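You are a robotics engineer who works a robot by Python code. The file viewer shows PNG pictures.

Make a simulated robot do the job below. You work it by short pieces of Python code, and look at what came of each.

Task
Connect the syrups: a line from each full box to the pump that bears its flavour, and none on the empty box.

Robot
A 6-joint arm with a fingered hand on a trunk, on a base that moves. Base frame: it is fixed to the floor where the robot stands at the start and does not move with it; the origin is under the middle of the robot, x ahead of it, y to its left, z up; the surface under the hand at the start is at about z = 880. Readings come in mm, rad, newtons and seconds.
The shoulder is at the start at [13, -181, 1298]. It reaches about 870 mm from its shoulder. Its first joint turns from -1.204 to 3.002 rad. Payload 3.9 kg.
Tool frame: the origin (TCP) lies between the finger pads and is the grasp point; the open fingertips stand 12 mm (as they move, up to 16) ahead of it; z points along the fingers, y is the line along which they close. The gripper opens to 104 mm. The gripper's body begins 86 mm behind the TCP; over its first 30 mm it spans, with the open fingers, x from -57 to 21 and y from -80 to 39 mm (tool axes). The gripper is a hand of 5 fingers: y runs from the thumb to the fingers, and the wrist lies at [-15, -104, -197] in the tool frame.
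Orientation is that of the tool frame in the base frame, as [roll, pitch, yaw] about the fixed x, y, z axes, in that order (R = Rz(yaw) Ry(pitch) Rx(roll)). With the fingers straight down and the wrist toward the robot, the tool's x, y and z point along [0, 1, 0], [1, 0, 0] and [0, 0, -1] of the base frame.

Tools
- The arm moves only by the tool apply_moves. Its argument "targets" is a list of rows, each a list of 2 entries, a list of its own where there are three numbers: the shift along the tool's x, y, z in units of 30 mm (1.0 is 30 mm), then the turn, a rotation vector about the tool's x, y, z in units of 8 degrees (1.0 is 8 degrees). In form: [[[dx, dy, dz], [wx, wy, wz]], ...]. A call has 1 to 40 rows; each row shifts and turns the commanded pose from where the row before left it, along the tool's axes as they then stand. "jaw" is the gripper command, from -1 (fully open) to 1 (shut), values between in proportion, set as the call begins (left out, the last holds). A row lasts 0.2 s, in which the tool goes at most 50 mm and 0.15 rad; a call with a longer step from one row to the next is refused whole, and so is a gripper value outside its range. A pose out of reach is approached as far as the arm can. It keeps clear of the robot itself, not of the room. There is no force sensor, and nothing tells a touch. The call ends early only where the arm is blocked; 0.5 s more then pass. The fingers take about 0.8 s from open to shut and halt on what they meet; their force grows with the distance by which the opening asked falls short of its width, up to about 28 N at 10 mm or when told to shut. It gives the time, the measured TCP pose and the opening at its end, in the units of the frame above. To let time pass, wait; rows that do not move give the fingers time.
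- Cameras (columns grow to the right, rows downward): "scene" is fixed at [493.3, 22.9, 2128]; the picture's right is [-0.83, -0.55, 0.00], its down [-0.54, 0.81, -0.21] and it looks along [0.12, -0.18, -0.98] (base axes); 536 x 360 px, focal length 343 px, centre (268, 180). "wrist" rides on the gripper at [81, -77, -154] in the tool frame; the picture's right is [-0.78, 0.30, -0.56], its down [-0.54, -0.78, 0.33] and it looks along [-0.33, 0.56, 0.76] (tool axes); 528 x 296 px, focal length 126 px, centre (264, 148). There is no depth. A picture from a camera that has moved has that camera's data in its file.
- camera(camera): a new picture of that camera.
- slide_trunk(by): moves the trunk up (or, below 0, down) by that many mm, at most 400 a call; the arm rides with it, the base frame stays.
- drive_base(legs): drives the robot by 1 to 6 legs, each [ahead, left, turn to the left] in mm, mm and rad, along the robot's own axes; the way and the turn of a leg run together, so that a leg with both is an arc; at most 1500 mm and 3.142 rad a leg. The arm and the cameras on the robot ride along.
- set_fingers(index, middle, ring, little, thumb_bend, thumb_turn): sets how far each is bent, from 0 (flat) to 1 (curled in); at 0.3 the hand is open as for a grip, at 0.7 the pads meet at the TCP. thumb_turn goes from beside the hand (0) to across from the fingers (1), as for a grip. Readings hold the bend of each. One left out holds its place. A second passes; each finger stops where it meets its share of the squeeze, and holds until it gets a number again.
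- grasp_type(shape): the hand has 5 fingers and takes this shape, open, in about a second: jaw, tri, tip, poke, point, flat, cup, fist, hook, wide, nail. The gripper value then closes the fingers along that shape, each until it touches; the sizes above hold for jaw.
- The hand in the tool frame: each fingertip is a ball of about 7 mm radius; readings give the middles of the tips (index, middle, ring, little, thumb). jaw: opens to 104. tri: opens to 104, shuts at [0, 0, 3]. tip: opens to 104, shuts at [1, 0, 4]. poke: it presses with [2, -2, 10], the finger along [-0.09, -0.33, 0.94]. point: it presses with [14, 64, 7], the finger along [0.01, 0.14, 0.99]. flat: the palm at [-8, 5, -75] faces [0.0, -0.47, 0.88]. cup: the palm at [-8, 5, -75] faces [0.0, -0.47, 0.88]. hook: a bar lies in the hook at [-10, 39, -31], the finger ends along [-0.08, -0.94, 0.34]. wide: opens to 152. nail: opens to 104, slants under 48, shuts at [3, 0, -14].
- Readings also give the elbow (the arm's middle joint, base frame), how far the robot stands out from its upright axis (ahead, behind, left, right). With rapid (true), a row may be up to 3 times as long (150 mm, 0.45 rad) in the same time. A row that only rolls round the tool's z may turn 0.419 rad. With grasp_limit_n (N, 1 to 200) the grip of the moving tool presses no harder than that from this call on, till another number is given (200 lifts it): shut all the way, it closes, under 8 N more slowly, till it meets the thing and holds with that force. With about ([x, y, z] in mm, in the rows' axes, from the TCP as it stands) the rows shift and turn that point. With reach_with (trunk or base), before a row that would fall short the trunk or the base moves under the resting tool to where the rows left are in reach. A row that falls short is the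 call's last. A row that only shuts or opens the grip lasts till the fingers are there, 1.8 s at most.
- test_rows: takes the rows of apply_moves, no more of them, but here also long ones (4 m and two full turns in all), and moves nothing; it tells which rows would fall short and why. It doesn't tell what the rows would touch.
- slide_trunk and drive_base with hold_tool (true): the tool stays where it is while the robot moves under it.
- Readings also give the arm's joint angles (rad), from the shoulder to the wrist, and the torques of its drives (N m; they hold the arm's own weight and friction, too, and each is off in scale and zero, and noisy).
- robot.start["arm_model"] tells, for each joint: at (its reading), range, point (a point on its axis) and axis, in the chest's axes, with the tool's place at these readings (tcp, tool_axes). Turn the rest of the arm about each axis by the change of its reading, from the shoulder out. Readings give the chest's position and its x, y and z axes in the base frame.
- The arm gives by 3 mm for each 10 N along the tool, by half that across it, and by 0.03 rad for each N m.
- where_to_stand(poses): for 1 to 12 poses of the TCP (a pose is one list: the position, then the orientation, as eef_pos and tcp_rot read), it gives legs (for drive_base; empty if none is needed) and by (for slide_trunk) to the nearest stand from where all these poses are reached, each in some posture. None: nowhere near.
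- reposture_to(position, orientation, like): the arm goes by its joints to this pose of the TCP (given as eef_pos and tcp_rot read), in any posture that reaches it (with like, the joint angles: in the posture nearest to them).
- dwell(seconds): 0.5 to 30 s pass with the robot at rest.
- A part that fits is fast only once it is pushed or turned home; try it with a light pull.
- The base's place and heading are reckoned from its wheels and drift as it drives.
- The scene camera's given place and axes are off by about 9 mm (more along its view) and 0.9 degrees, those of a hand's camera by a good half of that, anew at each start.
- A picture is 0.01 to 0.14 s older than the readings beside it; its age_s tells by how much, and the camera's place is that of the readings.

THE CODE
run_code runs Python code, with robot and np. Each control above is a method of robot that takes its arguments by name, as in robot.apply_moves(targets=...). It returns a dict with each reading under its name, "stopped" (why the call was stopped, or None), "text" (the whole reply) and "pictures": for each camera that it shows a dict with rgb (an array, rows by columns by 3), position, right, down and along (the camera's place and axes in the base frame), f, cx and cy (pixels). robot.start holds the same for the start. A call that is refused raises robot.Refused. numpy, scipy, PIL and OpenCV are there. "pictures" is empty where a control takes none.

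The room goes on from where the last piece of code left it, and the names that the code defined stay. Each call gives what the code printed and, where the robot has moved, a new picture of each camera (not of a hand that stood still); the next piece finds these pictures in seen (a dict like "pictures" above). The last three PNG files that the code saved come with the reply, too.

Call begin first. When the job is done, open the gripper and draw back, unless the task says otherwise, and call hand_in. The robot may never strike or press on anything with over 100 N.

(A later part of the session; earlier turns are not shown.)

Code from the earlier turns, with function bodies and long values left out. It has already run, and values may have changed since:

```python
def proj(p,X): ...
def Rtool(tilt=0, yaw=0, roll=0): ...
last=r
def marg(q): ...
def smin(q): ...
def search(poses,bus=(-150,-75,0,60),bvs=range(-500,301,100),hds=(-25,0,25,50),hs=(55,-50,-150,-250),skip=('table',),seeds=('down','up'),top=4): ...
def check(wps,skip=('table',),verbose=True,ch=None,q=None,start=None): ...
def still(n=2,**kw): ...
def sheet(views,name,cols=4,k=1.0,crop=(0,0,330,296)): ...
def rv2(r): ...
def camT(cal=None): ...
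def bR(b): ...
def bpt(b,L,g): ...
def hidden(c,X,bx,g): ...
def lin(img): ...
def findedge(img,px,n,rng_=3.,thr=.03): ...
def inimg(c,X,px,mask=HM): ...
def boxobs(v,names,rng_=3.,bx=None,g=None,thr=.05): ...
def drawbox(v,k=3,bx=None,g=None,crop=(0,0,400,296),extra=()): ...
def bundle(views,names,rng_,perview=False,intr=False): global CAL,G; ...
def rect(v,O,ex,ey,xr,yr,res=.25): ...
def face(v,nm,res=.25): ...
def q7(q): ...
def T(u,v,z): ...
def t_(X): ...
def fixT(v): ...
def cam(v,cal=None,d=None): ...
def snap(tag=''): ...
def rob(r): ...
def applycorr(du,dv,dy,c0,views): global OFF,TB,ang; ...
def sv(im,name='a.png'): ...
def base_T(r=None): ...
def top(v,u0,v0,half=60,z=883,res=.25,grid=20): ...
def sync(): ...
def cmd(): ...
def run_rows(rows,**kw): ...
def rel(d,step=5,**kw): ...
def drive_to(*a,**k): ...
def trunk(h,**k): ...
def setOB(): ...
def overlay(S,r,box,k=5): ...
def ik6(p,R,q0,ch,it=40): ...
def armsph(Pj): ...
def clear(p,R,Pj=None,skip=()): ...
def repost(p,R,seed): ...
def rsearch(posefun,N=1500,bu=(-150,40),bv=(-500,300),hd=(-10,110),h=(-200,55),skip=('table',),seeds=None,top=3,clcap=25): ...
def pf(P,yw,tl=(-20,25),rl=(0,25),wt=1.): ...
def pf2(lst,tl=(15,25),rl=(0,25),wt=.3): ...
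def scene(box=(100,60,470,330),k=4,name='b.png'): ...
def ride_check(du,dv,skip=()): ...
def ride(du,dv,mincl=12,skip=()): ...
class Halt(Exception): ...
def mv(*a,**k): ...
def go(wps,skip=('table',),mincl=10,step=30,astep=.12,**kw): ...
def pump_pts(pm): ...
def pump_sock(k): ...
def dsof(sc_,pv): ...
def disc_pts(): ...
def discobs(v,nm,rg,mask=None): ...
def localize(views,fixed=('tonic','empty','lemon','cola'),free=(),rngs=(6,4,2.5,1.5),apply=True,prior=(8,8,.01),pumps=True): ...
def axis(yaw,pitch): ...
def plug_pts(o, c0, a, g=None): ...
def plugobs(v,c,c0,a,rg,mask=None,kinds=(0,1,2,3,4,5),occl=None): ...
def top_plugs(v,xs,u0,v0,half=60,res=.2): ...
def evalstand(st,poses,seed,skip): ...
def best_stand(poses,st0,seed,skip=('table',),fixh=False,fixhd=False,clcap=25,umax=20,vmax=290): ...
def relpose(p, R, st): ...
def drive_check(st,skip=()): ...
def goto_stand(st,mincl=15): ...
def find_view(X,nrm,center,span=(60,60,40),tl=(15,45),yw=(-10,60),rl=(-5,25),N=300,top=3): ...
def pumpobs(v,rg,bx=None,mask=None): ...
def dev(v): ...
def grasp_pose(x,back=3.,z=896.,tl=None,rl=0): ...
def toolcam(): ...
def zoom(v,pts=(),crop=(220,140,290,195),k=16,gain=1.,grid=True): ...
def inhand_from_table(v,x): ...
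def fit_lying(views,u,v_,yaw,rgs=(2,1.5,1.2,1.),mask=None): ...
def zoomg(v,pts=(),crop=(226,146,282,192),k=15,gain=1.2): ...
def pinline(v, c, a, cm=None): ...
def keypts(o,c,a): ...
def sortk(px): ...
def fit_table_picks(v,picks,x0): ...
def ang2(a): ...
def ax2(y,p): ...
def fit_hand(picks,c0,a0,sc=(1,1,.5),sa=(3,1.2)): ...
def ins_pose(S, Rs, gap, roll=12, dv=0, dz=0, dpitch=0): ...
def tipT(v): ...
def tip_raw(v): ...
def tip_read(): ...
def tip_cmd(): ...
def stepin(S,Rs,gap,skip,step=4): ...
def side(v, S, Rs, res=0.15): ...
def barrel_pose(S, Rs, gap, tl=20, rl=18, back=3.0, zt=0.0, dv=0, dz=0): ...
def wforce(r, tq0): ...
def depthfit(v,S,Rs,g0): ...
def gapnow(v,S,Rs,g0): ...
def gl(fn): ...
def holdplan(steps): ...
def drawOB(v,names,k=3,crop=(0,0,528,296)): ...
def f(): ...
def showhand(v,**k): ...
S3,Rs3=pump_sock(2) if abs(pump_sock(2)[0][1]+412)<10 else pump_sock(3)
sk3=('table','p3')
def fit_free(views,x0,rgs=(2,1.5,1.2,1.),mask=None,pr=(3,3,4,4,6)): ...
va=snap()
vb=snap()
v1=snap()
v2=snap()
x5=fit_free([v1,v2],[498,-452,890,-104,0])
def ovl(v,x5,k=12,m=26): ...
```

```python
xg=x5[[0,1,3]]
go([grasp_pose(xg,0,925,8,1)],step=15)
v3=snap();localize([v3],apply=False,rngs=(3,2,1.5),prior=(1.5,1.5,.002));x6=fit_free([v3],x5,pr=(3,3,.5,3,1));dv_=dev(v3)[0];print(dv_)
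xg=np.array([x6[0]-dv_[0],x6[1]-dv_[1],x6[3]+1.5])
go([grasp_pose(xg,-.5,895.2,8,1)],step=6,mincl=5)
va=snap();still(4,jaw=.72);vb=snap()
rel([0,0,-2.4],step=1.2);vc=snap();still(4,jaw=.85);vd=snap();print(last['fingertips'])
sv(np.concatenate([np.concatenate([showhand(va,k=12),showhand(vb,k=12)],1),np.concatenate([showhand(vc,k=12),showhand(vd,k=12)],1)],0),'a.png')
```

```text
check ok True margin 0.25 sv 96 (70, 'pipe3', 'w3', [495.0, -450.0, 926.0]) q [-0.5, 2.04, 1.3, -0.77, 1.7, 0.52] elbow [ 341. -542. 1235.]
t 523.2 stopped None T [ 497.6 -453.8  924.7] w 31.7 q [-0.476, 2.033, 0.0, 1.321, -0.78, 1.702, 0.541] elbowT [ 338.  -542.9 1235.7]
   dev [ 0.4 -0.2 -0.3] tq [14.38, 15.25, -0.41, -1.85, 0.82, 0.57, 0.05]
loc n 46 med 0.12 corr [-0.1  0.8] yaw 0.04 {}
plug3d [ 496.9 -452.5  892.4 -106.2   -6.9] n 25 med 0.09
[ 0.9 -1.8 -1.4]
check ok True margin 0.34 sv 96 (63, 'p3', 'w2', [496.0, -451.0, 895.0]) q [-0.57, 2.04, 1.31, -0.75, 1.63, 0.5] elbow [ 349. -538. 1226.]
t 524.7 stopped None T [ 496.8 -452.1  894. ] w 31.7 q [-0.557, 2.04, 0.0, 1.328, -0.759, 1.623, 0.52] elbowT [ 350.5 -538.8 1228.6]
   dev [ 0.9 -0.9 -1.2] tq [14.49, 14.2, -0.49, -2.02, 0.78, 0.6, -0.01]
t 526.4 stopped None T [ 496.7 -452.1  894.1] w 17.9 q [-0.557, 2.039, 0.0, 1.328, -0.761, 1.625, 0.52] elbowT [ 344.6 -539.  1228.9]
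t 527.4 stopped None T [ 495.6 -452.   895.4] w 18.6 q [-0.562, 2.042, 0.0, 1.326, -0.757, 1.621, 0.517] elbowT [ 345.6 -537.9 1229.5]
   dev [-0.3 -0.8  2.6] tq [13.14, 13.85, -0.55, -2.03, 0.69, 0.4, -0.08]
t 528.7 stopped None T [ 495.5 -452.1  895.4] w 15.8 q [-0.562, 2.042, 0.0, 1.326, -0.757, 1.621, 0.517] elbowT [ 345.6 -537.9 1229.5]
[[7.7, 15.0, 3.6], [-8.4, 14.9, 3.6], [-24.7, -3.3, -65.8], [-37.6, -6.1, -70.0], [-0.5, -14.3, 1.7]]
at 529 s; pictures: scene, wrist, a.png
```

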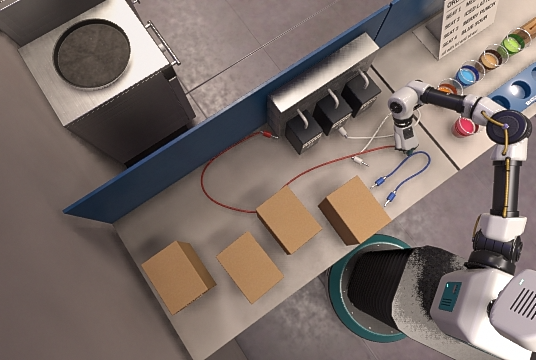

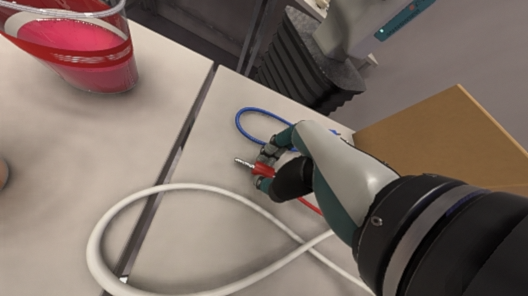

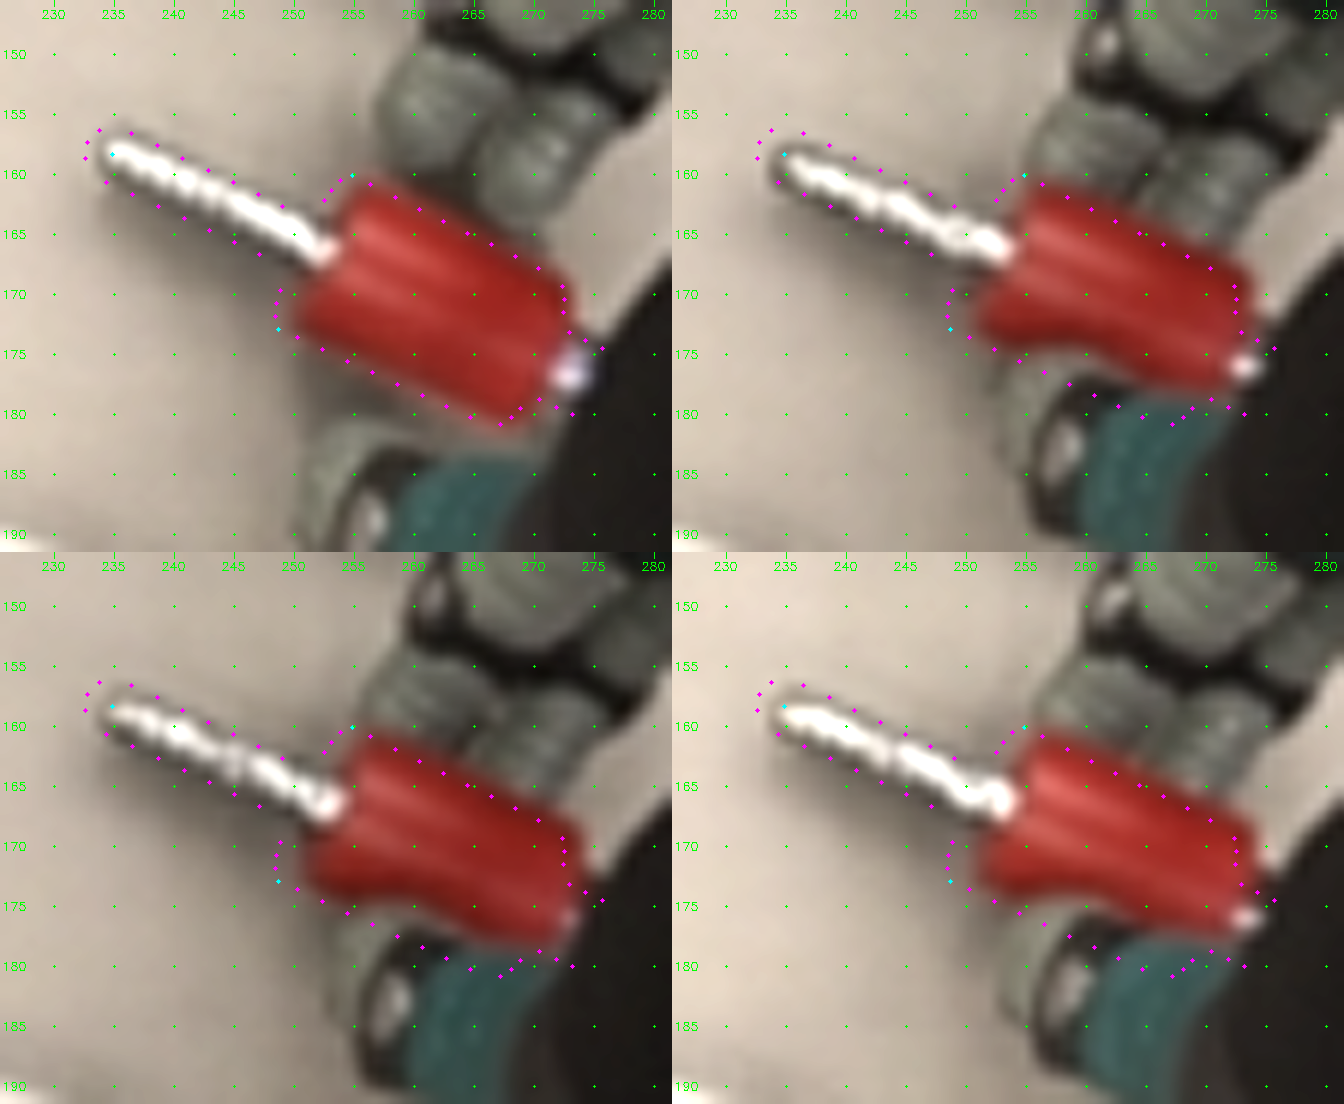

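```python
localize([vb],apply=False,rngs=(3,2,1.5),prior=(1.5,1.5,.002))
c_=cam(vb);cb=c_['R'].T@(np.r_[x6[:2],892.2]-c_['p']);ab=c_['R'].T@axis(np.radians(x6[3]),np.radians(-7));print(cb,np.degrees(ang2(ab)),c_['p'])
rel([0,0,30],step=5);ve=snap();print(last['fingertips'])
HC,HA=fit_hand(np.array([[235.5,159.2],[255.8,160.3],[250.3,172.8]]),np.r_[cb[0],0,cb[2]],ax2(np.radians(-1),ang2(ab)[1]),sc=(2,1,.7),sa=(3,2))
sv(np.concatenate([showhand(vd),showhand(ve)],0),'a.png')
```

```text
loc n 19 med 0.07 corr [-0.4 -0.4] yaw 0.02 {}
[-1.5 -0.5  3.6] [ 1.7 14.9] [ 496.1 -453.3  896. ]
t 530.5 stopped None T [ 496.2 -451.2  923.6] w 15.7 q [-0.478, 2.037, 0.0, 1.33, -0.778, 1.695, 0.545] elbowT [ 340.8 -544.8 1237.5]
   dev [ 0.3 -0.1  0.8] tq [14.44, 15.22, -0.51, -2.26, 0.78, 0.65, -0.07]
[[7.6, 14.5, 4.1], [-8.4, 14.9, 3.6], [-25.6, -3.9, -66.4], [-36.8, -6.2, -70.4], [-0.5, -14.3, 1.7]]
in hand [-1.3  1.1  3.2 -1.7 14.5] from [-1.5  0.   3.6 -1.  14.9] res [ 0.7  0.1 -0.8 -0.6 -1.   0.9] tip [41.9 -0.2 14.4]
at 530 s; pictures: scene, wrist, a.png
```

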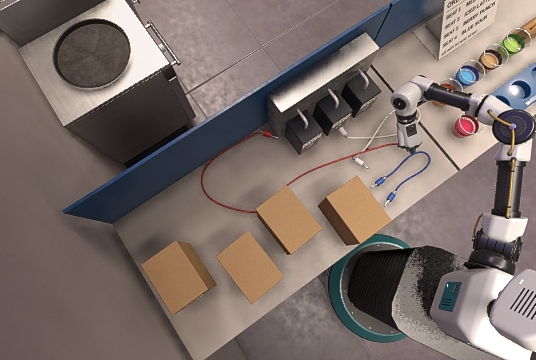

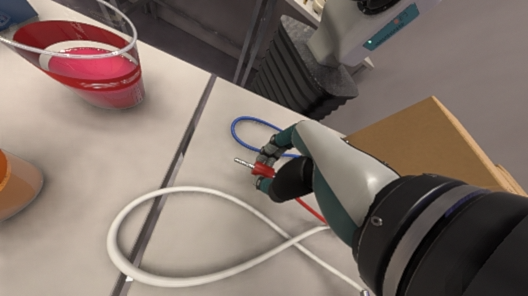

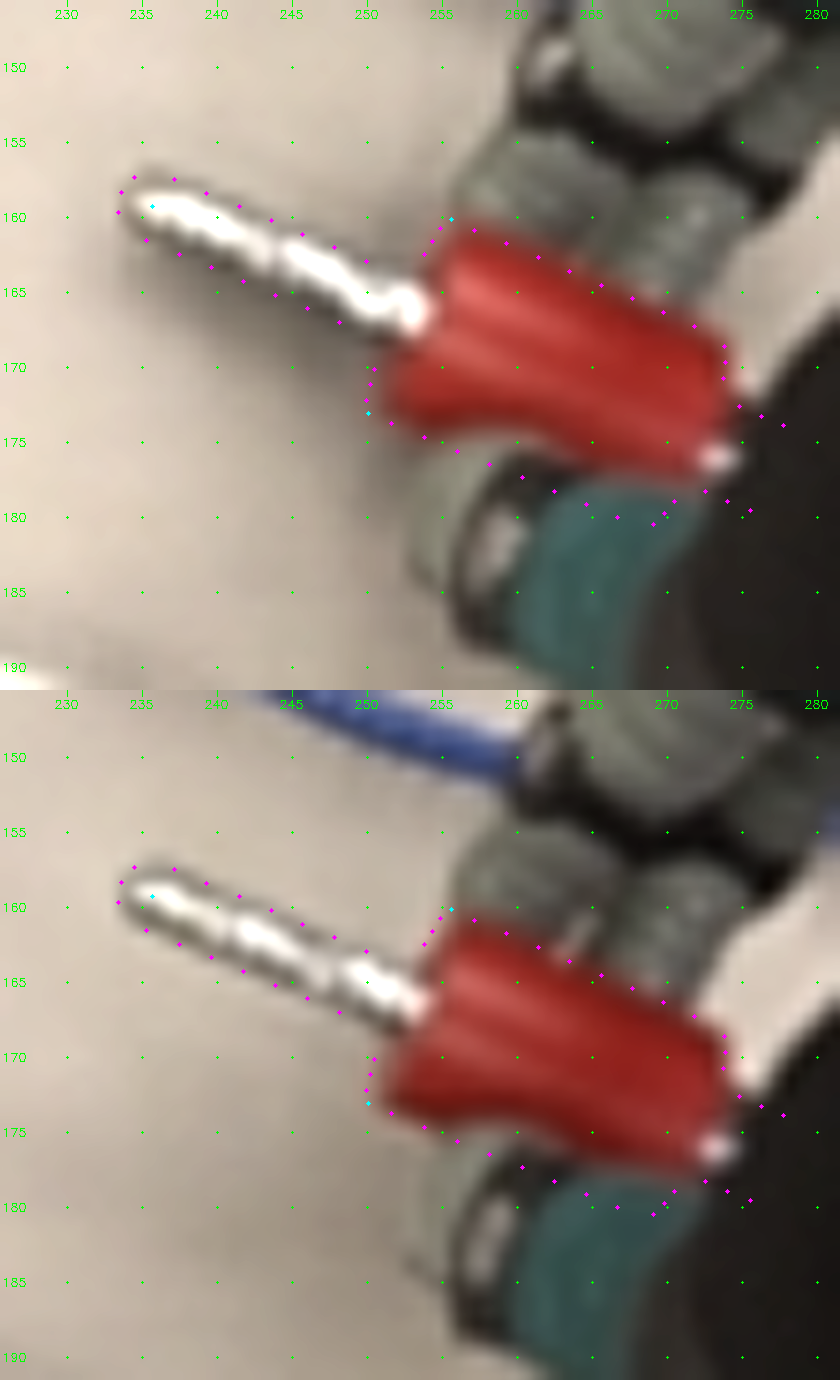

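```python
for RL in (5,10,18): check([ins_pose(S3,Rs3,70,RL),ins_pose(S3,Rs3,-25,RL)],skip=sk3,start=ins_pose(S3,Rs3,70,RL),q=[-0.16,2.1,1.8,-1.5,1.4,-0.5])
vs=[]
for P_,yw in (((520,-435,925),-75),((540,-420,925),-50)):
    go([(T(*P_),Rtool(14,yw,3))],step=6,astep=.06);vs.append(snap());print(last['fingertips'])
sv(np.concatenate([showhand(v) for v in vs],0),'a.png');scene((150,70,450,280),4)
```

```text
check ok True margin 0.13 sv 114 (18, 'p3', 'h3', [668.0, -411.0, 928.0]) q [-0.64, 2.44, 1.29, -1.25, 1.13, -0.8] elbow [ 377. -429. 1291.]
check ok True margin 0.18 sv 100 (18, 'p3', 'h3', [668.0, -412.0, 928.0]) q [-0.6, 2.38, 1.29, -1.22, 1.1, -0.84] elbow [ 371. -448. 1289.]
check ok True margin 0.28 sv 73 (18, 'p3', 'h3', [668.0, -412.0, 928.0]) q [-0.55, 2.29, 1.3, -1.17, 1.06, -0.92] elbow [ 361. -478. 1282.]
check ok True margin 0.29 sv 102 (59, 'pipe3', 'w3', [513.0, -440.0, 924.0]) q [-0.58, 2.28, 1.39, -0.91, 1.61, 0.22] elbow [ 365. -479. 1274.]
t 532.7 stopped None T [ 520.1 -434.9  925.2] w 15.7 q [-0.574, 2.283, 0.0, 1.405, -0.906, 1.606, 0.239] elbowT [ 363.2 -480.4 1276.7]
   dev [0.1 0.1 0.2] tq [17.45, 12.12, -0.38, -2.51, 0.51, 0.57, 0.02]
[[8.4, 15.3, 3.8], [-10.6, 14.6, 3.8], [-25.6, -3.9, -66.4], [-36.8, -6.2, -70.4], [-0.5, -14.3, 1.7]]
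check ok True margin 0.18 sv 128 (62, 'pipe3', 'w3', [523.0, -432.0, 925.0]) q [-0.57, 2.38, 1.48, -1.05, 1.49, -0.05] elbow [ 366. -451. 1295.]
t 536.0 stopped None T [ 539.7 -420.   924.4] w 15.4 q [-0.571, 2.391, 0.0, 1.485, -1.047, 1.499, -0.038] elbowT [ 366.2 -449.6 1296.2]
   dev [-0.3 -0.  -0.6] tq [18.1, 11.7, -0.43, -2.51, 0.2, 0.46, -0.09]
[[7.7, 14.0, 4.1], [-10.6, 14.6, 3.8], [-25.6, -3.9, -66.4], [-36.8, -6.2, -70.4], [-0.9, -16.2, 2.2]]
at 538 s; pictures: scene, wrist, a.png, b.png
```

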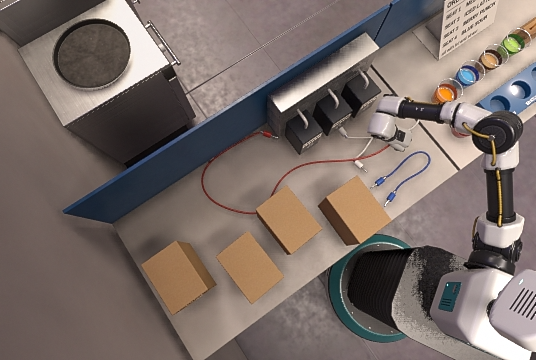

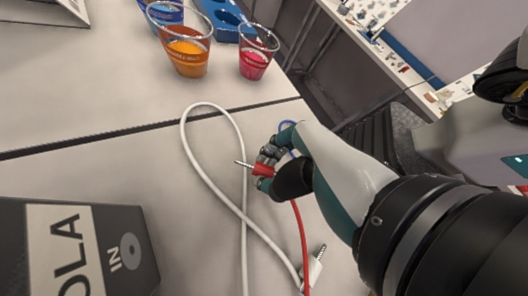

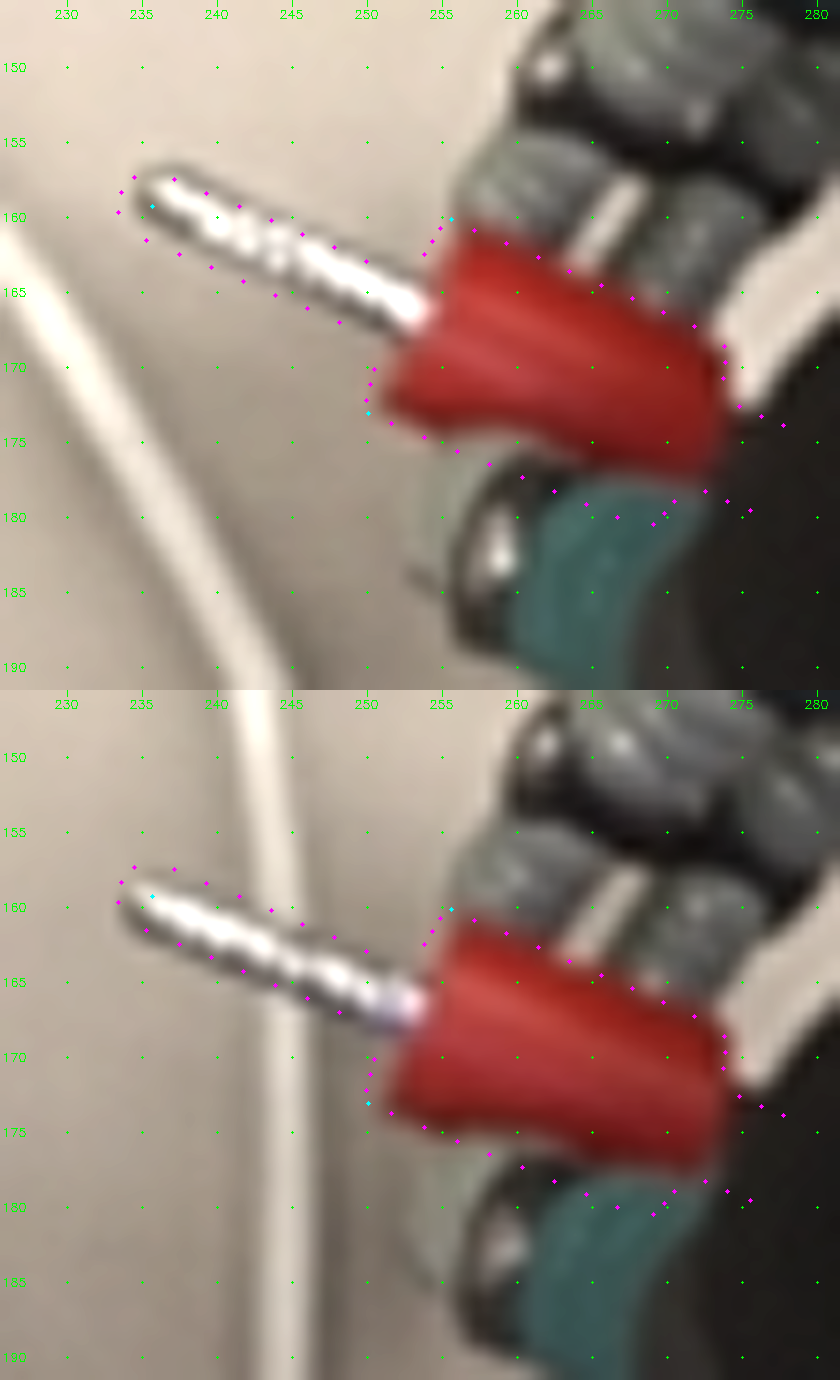

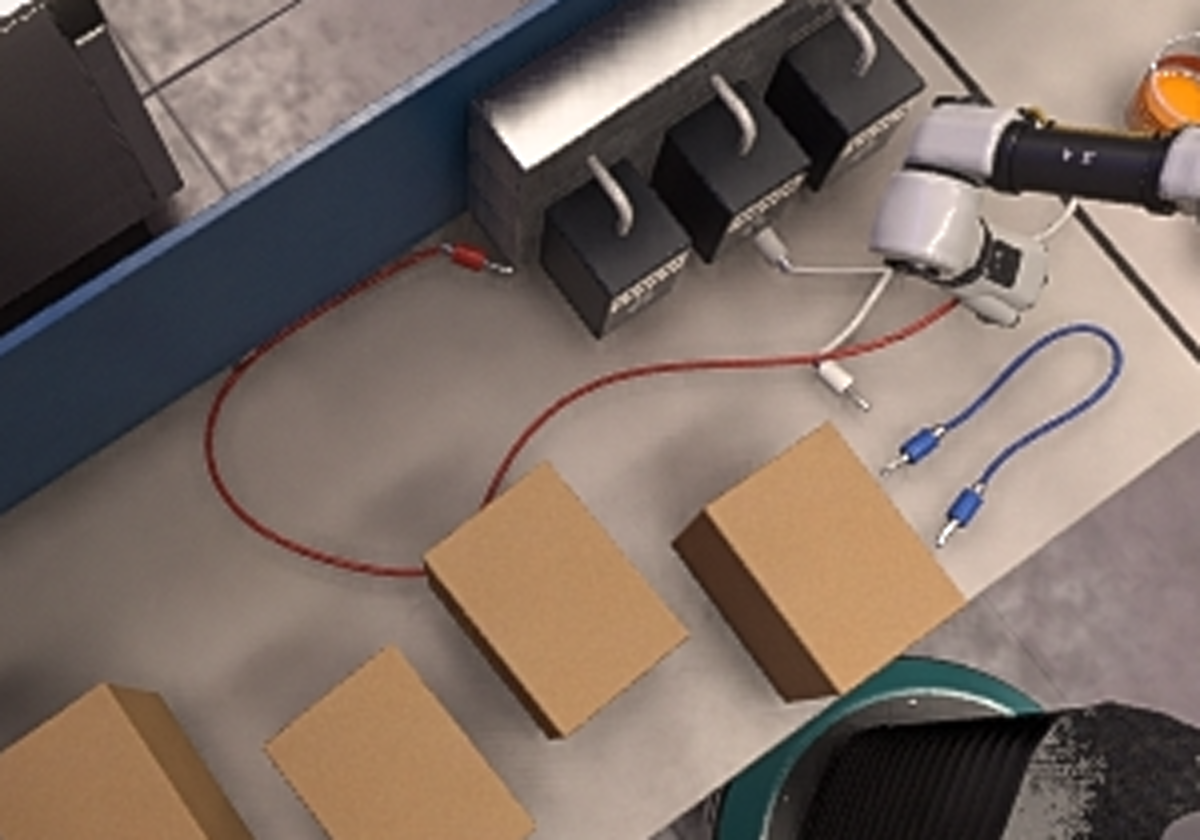

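```python
go([(T(500,-460,908),Rtool(18,-98,1)),(T(497,-462,896),Rtool(20,-102,1))],step=14,astep=.14,mincl=3)
va=snap();print(last['fingertips']);still(3,jaw=.36)
go([(T(496,-450,925),Rtool(8,-100,2))],step=10)
v1=snap();sv(np.concatenate([showhand(va),showhand(v1)],0),'a.png');scene((150,70,450,280),4)
```

```text
check ok True margin 0.20 sv 112 (45, 'p3', 'w3', [497.0, -462.0, 896.0]) q [-0.69, 2.17, 1.28, -0.78, 1.65, 0.55] elbow [ 370. -501. 1238.]
t 542.8 stopped None T [ 497.3 -461.7  896.5] w 14.2 q [-0.675, 2.173, 0.0, 1.295, -0.777, 1.656, 0.572] elbowT [ 369.5 -501.5 1238. ]
   dev [0.3 0.3 0.5] tq [16.27, 12.06, -0.47, -2.35, 0.47, 0.74, 0.06]
[[8.7, 14.7, 3.9], [-9.6, 13.3, 2.7], [-25.6, -3.9, -66.4], [-36.8, -6.2, -70.4], [-0.3, -14.2, 1.6]]
t 544.7 stopped None T [ 495.2 -463.   896.5] w 34.3 q [-0.672, 2.171, 0.0, 1.297, -0.78, 1.656, 0.571] elbowT [ 370.9 -500.3 1240.9]
check ok True margin 0.32 sv 99 (59, 'p3', 'w3', [497.0, -458.0, 906.0]) q [-0.48, 2.05, 1.35, -0.81, 1.69, 0.49] elbow [ 342. -541. 1240.]
t 545.9 stopped None T [ 497.  -450.   925.4] w 34.3 q [-0.466, 2.054, 0.0, 1.363, -0.819, 1.684, 0.506] elbowT [ 337.6 -540.9 1241.2]
   dev [1.  0.  0.4] tq [13.41, 15.96, -0.48, -2.12, 0.94, 0.53, -0.07]
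at 546 s; pictures: scene, wrist, a.png, b.png
```

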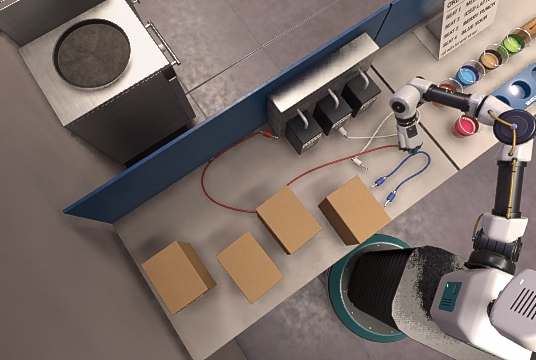

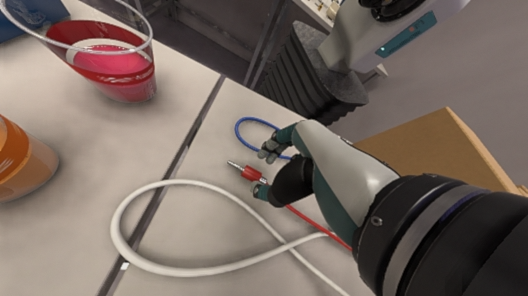

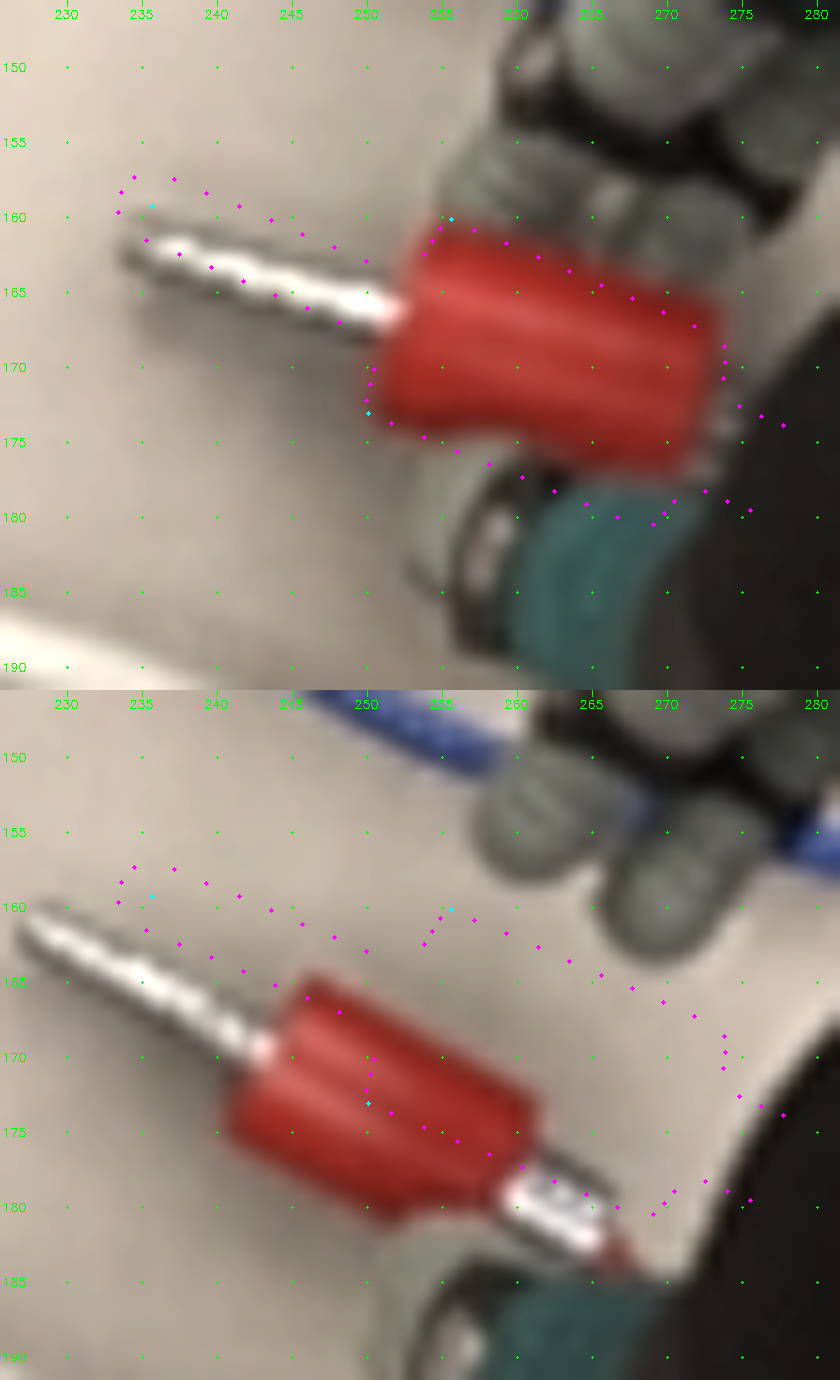

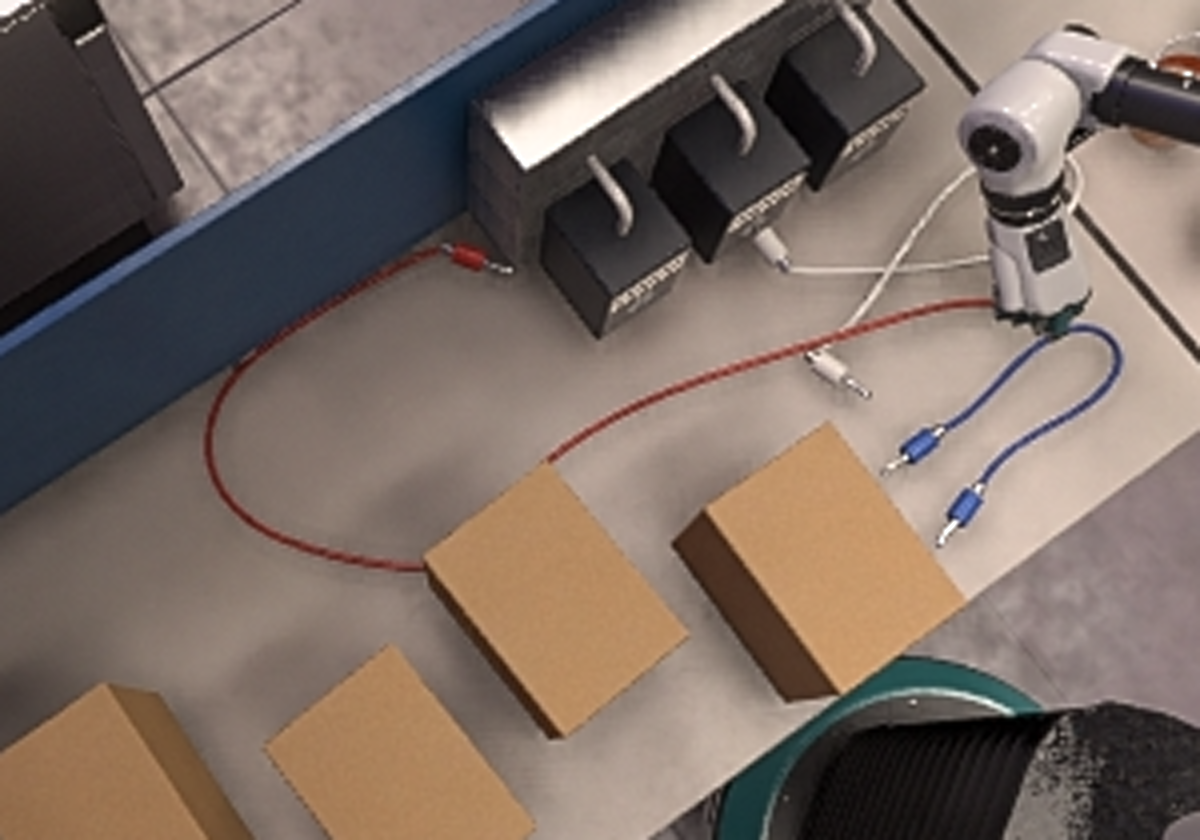

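```python
go([(T(478,-445,930),Rtool(20,-20,-5))],step=15)
v2=snap();localize([v1,v2],apply=False,rngs=(3,2,1.5),prior=(1.5,1.5,.002))
x5=fit_free([v1,v2],[497,-457,892,-105,-5],rgs=(3,2,1.5,1.2,1))
sv(np.concatenate([ovl(v,x5) for v in (v1,v2)],1),'a.png')
```

```text
check ok True margin 0.30 sv 87 (74, 'pipe3', 'w3', [492.0, -449.0, 926.0]) q [-0.35, 2.26, 1.98, -1.58, 1.55, -0.01] elbow [ 332. -500. 1307.]
t 548.7 stopped None T [ 477.2 -445.4  930.6] w 34.3 q [-0.344, 2.286, 0.0, 1.986, -1.56, 1.548, 0.0] elbowT [ 329.8 -498.  1309.9]
   dev [-0.8 -0.4  0.6] tq [12.4, 12.67, -0.48, -1.76, 0.17, 0.58, -0.04]
loc n 50 med 0.15 corr [ 0.5 -0.7] yaw 0.13 {}
plug3d [ 497.  -457.4  891.9 -104.    -6.3] n 50 med 0.10
at 549 s; pictures: scene, wrist, a.png
```

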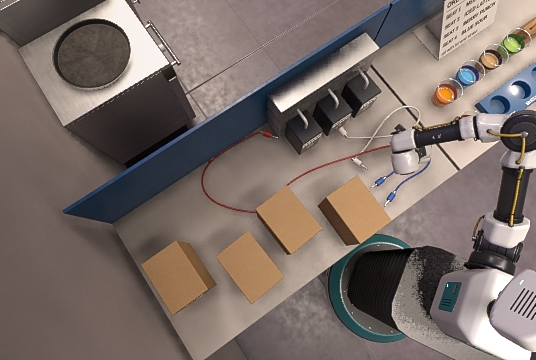

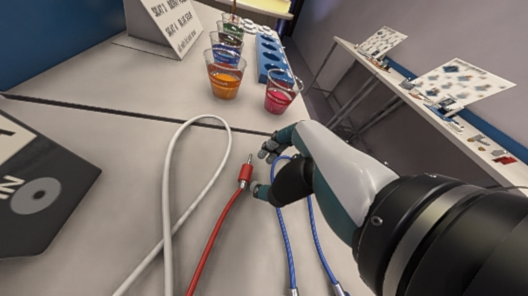

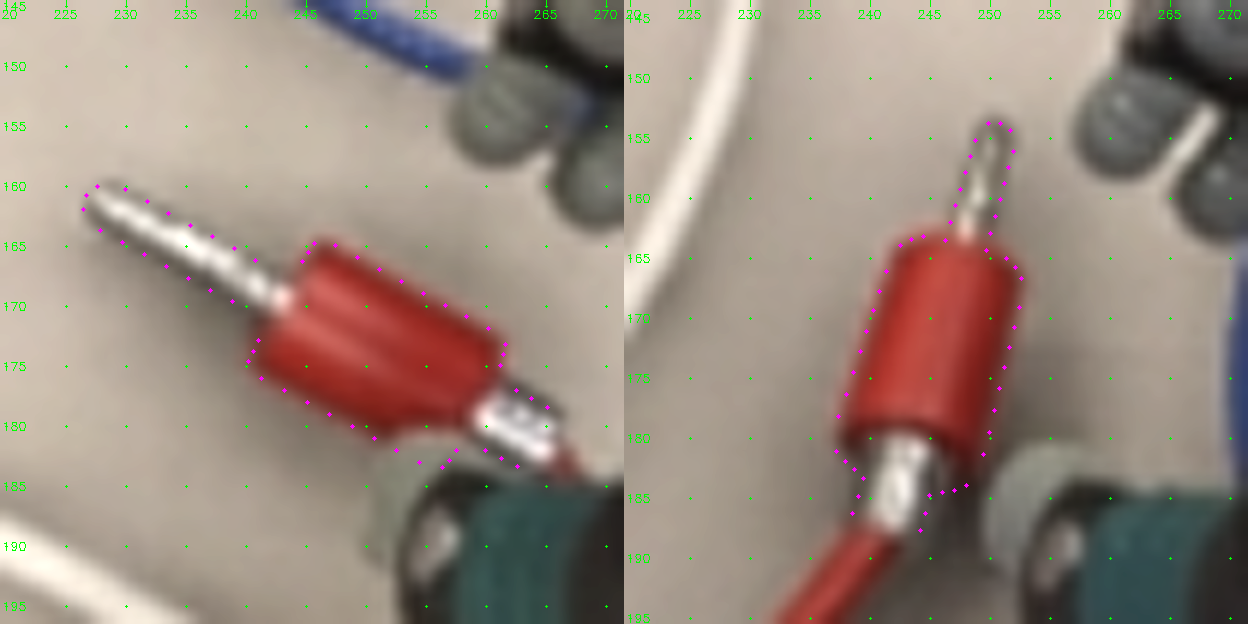

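```python
xg=x5[[0,1,3]];tl_=-4.5
go([grasp_pose(xg,0,925,tl_,0)],step=15)
v3=snap();localize([v3],apply=False,rngs=(3,2,1.5),prior=(1.5,1.5,.002));x6=fit_free([v3],x5,pr=(3,3,.3,3,.5));dv_=dev(v3)[0];print(dv_)
xg=np.array([x6[0]-dv_[0],x6[1]-dv_[1],x6[3]+1.5])
go([grasp_pose(xg,0,895.3,tl_,0)],step=6,mincl=5)
va=snap();localize([va],apply=False,rngs=(3,2,1.5),prior=(1.5,1.5,.002));x7=fit_free([va],x6,pr=(3,3,.3,3,.5))
c_=cam(va);cb=c_['R'].T@(x7[:3]-c_['p']);ab=c_['R'].T@axis(*np.radians(x7[3:]));print('in hand before closing',cb,np.degrees(ang2(ab)),dev(va))
HC,HA=cb,ab;sv(showhand(va),'a.png')
```

```text
check ok True margin 0.26 sv 72 (68, 'cups', 'h8', [497.0, -457.0, 925.0]) q [-0.36, 1.88, 1.28, -0.8, 1.75, 0.4] elbow [ 319. -578. 1205.]
t 551.9 stopped None T [ 496.  -458.   926.1] w 34.3 q [-0.349, 1.883, 0.0, 1.3, -0.803, 1.747, 0.429] elbowT [ 318.9 -580.2 1210. ]
   dev [-1.  -0.6  1.1] tq [11.28, 18.38, -0.44, -1.3, 0.98, 0.44, -0.04]
loc n 28 med 0.20 corr [-1.1 -0.6] yaw 0.04 {}
plug3d [ 495.6 -456.8  891.9 -104.3   -6.3] n 24 med 0.04
[ 0.4 -2.4  2.5]
check ok True margin 0.30 sv 72 (50, 'cups', 'h8', [495.0, -454.0, 895.0]) q [-0.44, 1.89, 1.3, -0.79, 1.67, 0.37] elbow [ 327. -575. 1200.]
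t 553.3 stopped None T [ 494.8 -454.1  894.6] w 34.3 q [-0.44, 1.89, 0.0, 1.311, -0.784, 1.667, 0.38] elbowT [ 322.8 -572.9 1202.4]
   dev [-0.5  0.3 -0.7] tq [12.6, 16.44, -0.44, -1.97, 0.93, 0.57, 0.0]
loc n 14 med 0.05 corr [-0.5 -0.8] yaw 0.03 {}
plug3d [ 495.1 -456.8  891.8 -103.9   -6.3] n 28 med 0.17
in hand before closing [0.7 0.2 4.6] [0.9 1.9] (array([ 0.2, -2.2,  1.2]), array([-0. ,  0.1, -0.1]))
at 553 s; pictures: scene, wrist, a.png
```

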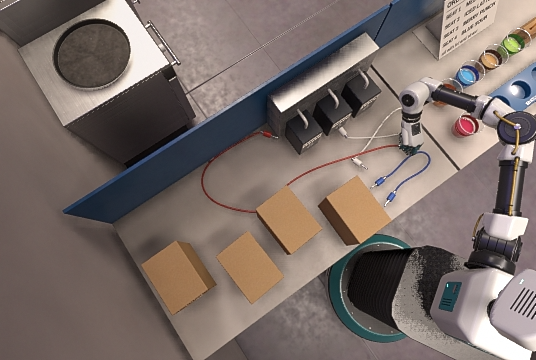

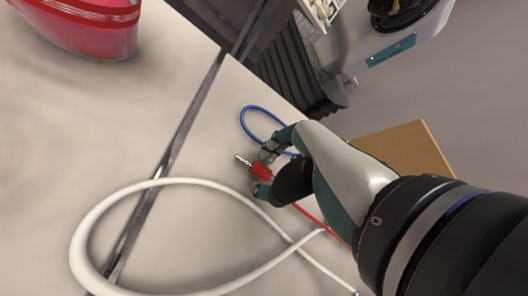

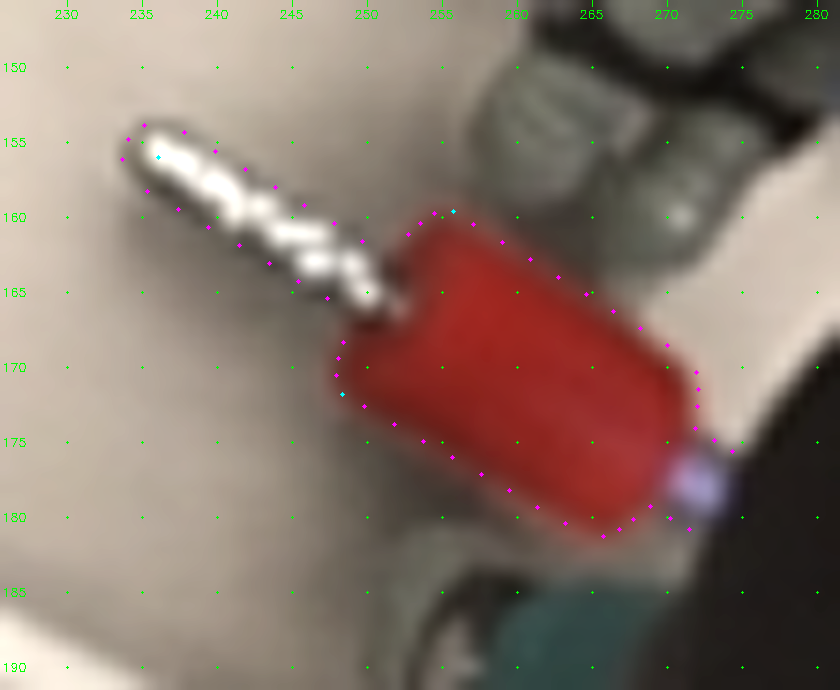

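```python
rel([0,0,-1.3]);still(4,jaw=.86);vb=snap();print(last['fingertips'])
rel([0,0,28],step=10);vc=snap();print(last['fingertips'])
HC=cb+[0,-.5,-1.3]
sv(np.concatenate([showhand(vb),showhand(vc)],0),'a.png')
```

```text
t 553.7 stopped None T [ 495.1 -455.5  894.3] w 34.3 q [-0.438, 1.887, 0.0, 1.311, -0.787, 1.667, 0.38] elbowT [ 324.8 -575.5 1201. ]
   dev [-0.2 -1.1  0.3] tq [12.76, 16.54, -0.48, -1.36, 0.92, 0.41, 0.06]
t 555.5 stopped None T [ 494.  -455.7  894.3] w 12.8 q [-0.443, 1.89, 0.0, 1.311, -0.784, 1.663, 0.379] elbowT [ 325.  -572.9 1202.4]
[[9.2, 14.0, 4.0], [-8.9, 13.3, 3.8], [-25.1, -6.5, -64.6], [-35.9, -7.0, -68.1], [0.0, -16.7, 3.2]]
t 556.6 stopped None T [ 495.2 -455.1  921.8] w 12.9 q [-0.351, 1.88, 0.0, 1.316, -0.812, 1.738, 0.421] elbowT [ 315.1 -577.5 1206.2]
   dev [-0.1 -0.7 -0.2] tq [11.38, 18.48, -0.45, -1.66, 1.15, 0.47, -0.03]
[[8.7, 12.9, 4.6], [-10.4, 13.4, 4.0], [-25.1, -4.0, -64.3], [-36.5, -5.7, -70.7], [0.0, -16.7, 3.2]]
at 557 s; pictures: scene, wrist, a.png
```

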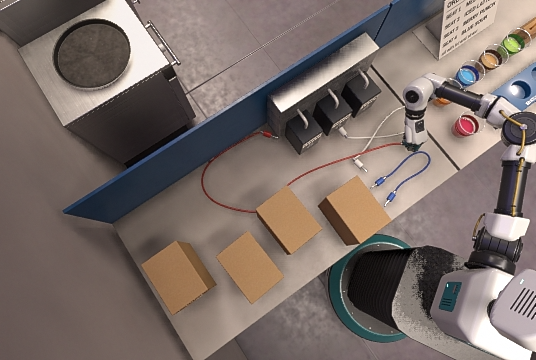

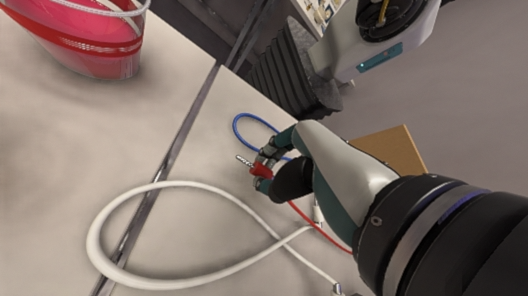

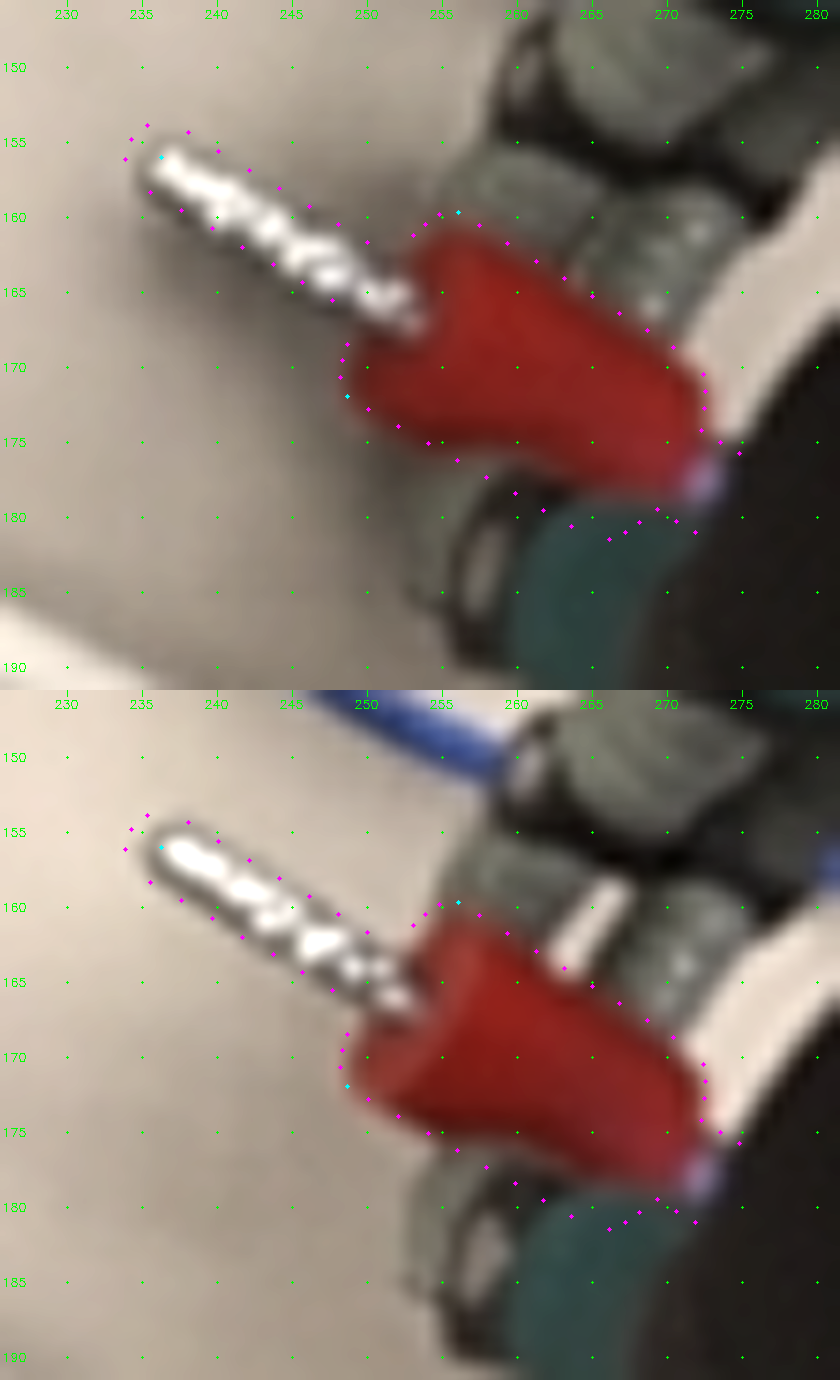

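```python
HC,HA=fit_hand(np.array([[237.2,156.2],[256.4,160.2],[248.9,172.3]]),np.array([0,-.7,3.2]),ax2(np.radians(1),np.radians(1.7)),sc=(2,1,.7),sa=(3,1.2))
vs=[vc]
go([(T(520,-435,922),Rtool(0,-75,0)),(T(540,-418,922),Rtool(2,-50,0))],step=12,astep=.12);vs.append(snap());print(last['fingertips'])
sv(np.concatenate([showhand(v) for v in vs],0),'a.png')
```

```text
in hand [-0.5 -0.8  3.5  2.2  1.4] from [ 0.  -0.7  3.2  1.   1.7] res [-0.7 -0.2  1.1  0.1  0.5  0.1] tip [44.1  0.9  4.7]
check ok True margin 0.21 sv 82 (40, 'pipe3', 'h8', [540.0, -418.0, 922.0]) q [-0.63, 2.35, 1.34, -0.92, 1.59, -0.29] elbow [ 375. -455. 1279.]
t 558.9 stopped None T [ 538.6 -416.6  921.6] w 14.8 q [-0.627, 2.358, 0.0, 1.351, -0.918, 1.588, -0.279] elbowT [ 371.4 -451.2 1281.8]
   dev [-1.4  1.4 -0.4] tq [18.31, 11.16, -0.4, -2.76, 0.25, 0.44, 0.03]
[[8.6, 12.9, 4.8], [-8.4, 13.6, 2.9], [-25.1, -4.0, -64.3], [-36.5, -5.7, -70.7], [0.4, -17.7, 2.4]]
at 559 s; pictures: scene, wrist, a.png
```

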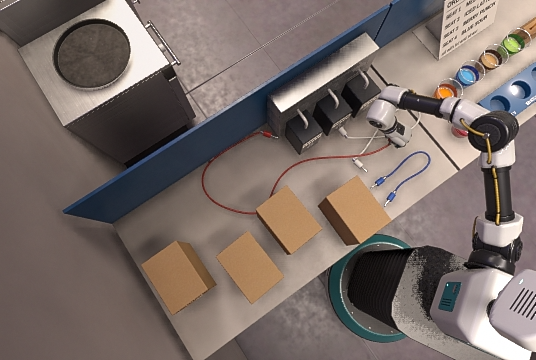

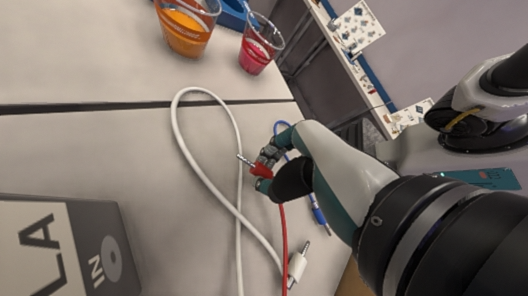

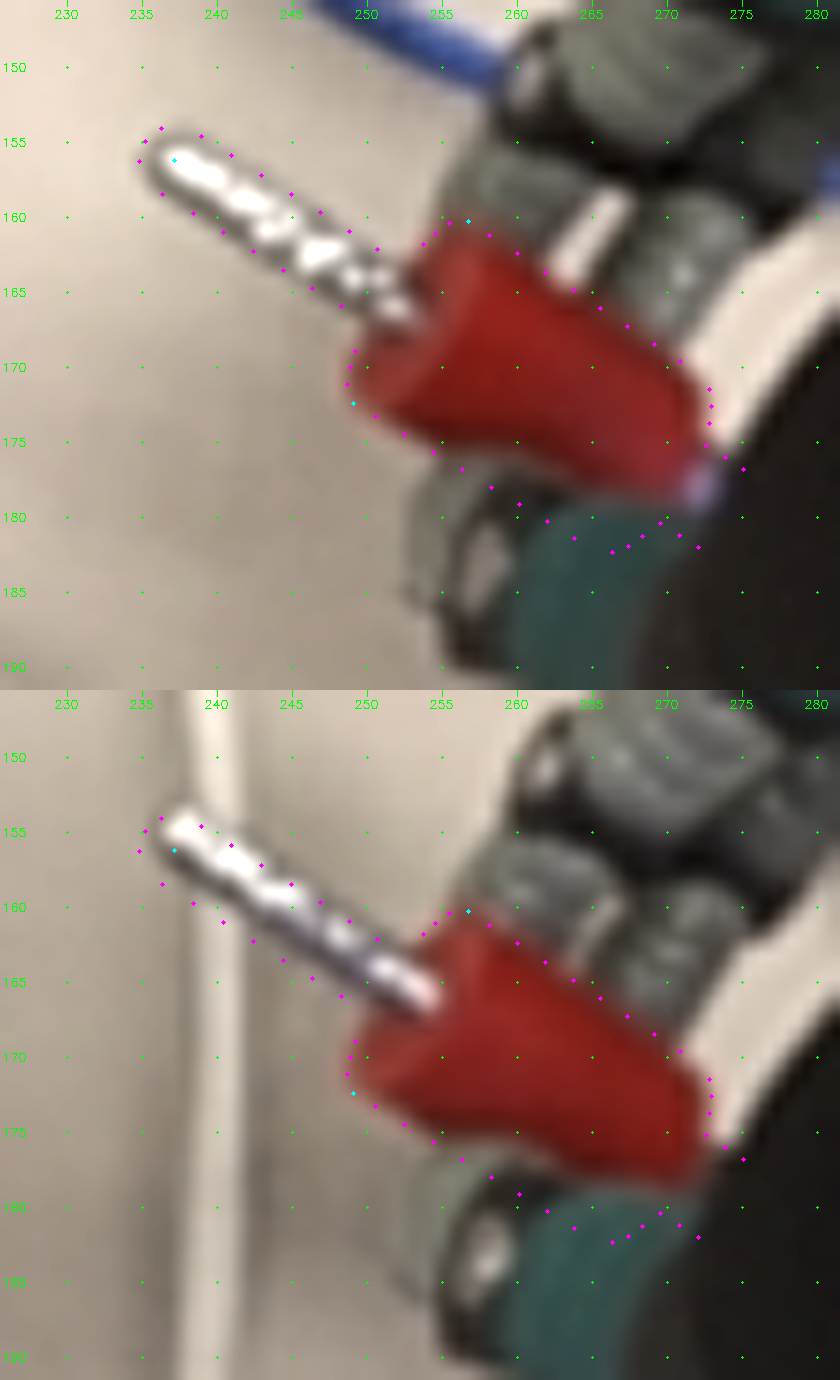

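```python
for RL in (8,12,16): check([ins_pose(S3,Rs3,70,RL),ins_pose(S3,Rs3,-24,RL)],skip=sk3,start=cmd())
RL=12
go([(T(560,-412,925),Rtool(2,-25,5)),ins_pose(S3,Rs3,65,RL)],step=12,astep=.12);va=snap();print(last['fingertips'])
localize([va],apply=False,rngs=(3,2,1.5),prior=(1.5,1.5,.002));print(tipT(va)[0]-tip_cmd())
sv(showhand(va),'a.png');scene((150,70,450,280),4)
```

```text
check ok True margin 0.14 sv 113 (1, 'p3', 'h3', [667.0, -413.0, 928.0]) q [-0.72, 2.43, 1.11, -1.05, 1.22, -1.19] elbow [ 386. -425. 1276.]
check ok True margin 0.18 sv 109 (1, 'p3', 'h3', [667.0, -414.0, 927.0]) q [-0.69, 2.39, 1.11, -1.02, 1.2, -1.23] elbow [ 382. -439. 1275.]
check ok True margin 0.22 sv 99 (1, 'p3', 'h3', [667.0, -414.0, 927.0]) q [-0.67, 2.35, 1.11, -0.98, 1.18, -1.27] elbow [ 378. -452. 1272.]
check ok True margin 0.21 sv 111 (36, 'pipe3', 'h8', [550.0, -415.0, 924.0]) q [-0.39, 2.22, 1.54, -1.33, 1.28, -0.93] elbow [ 338. -506. 1292.]
t 561.4 stopped None T [ 576.6 -413.3  926.2] w 13.4 q [-0.384, 2.238, 0.0, 1.559, -1.328, 1.283, -0.916] elbowT [ 336.7 -504.4 1293.4]
   dev [-1.3 -0.2 -1.2] tq [15.14, 14.72, -0.43, -2.41, 0.17, 0.26, -0.01]
[[8.8, 12.4, 5.5], [-9.3, 13.7, 4.1], [-25.1, -4.0, -64.3], [-36.5, -5.7, -70.7], [0.4, -17.7, 2.4]]
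loc n 63 med 0.12 corr [-0.7 -0.7] yaw 0.06 {}
[ 0.  -1.  -1.4]
at 561 s; pictures: scene, wrist, a.png, b.png
```

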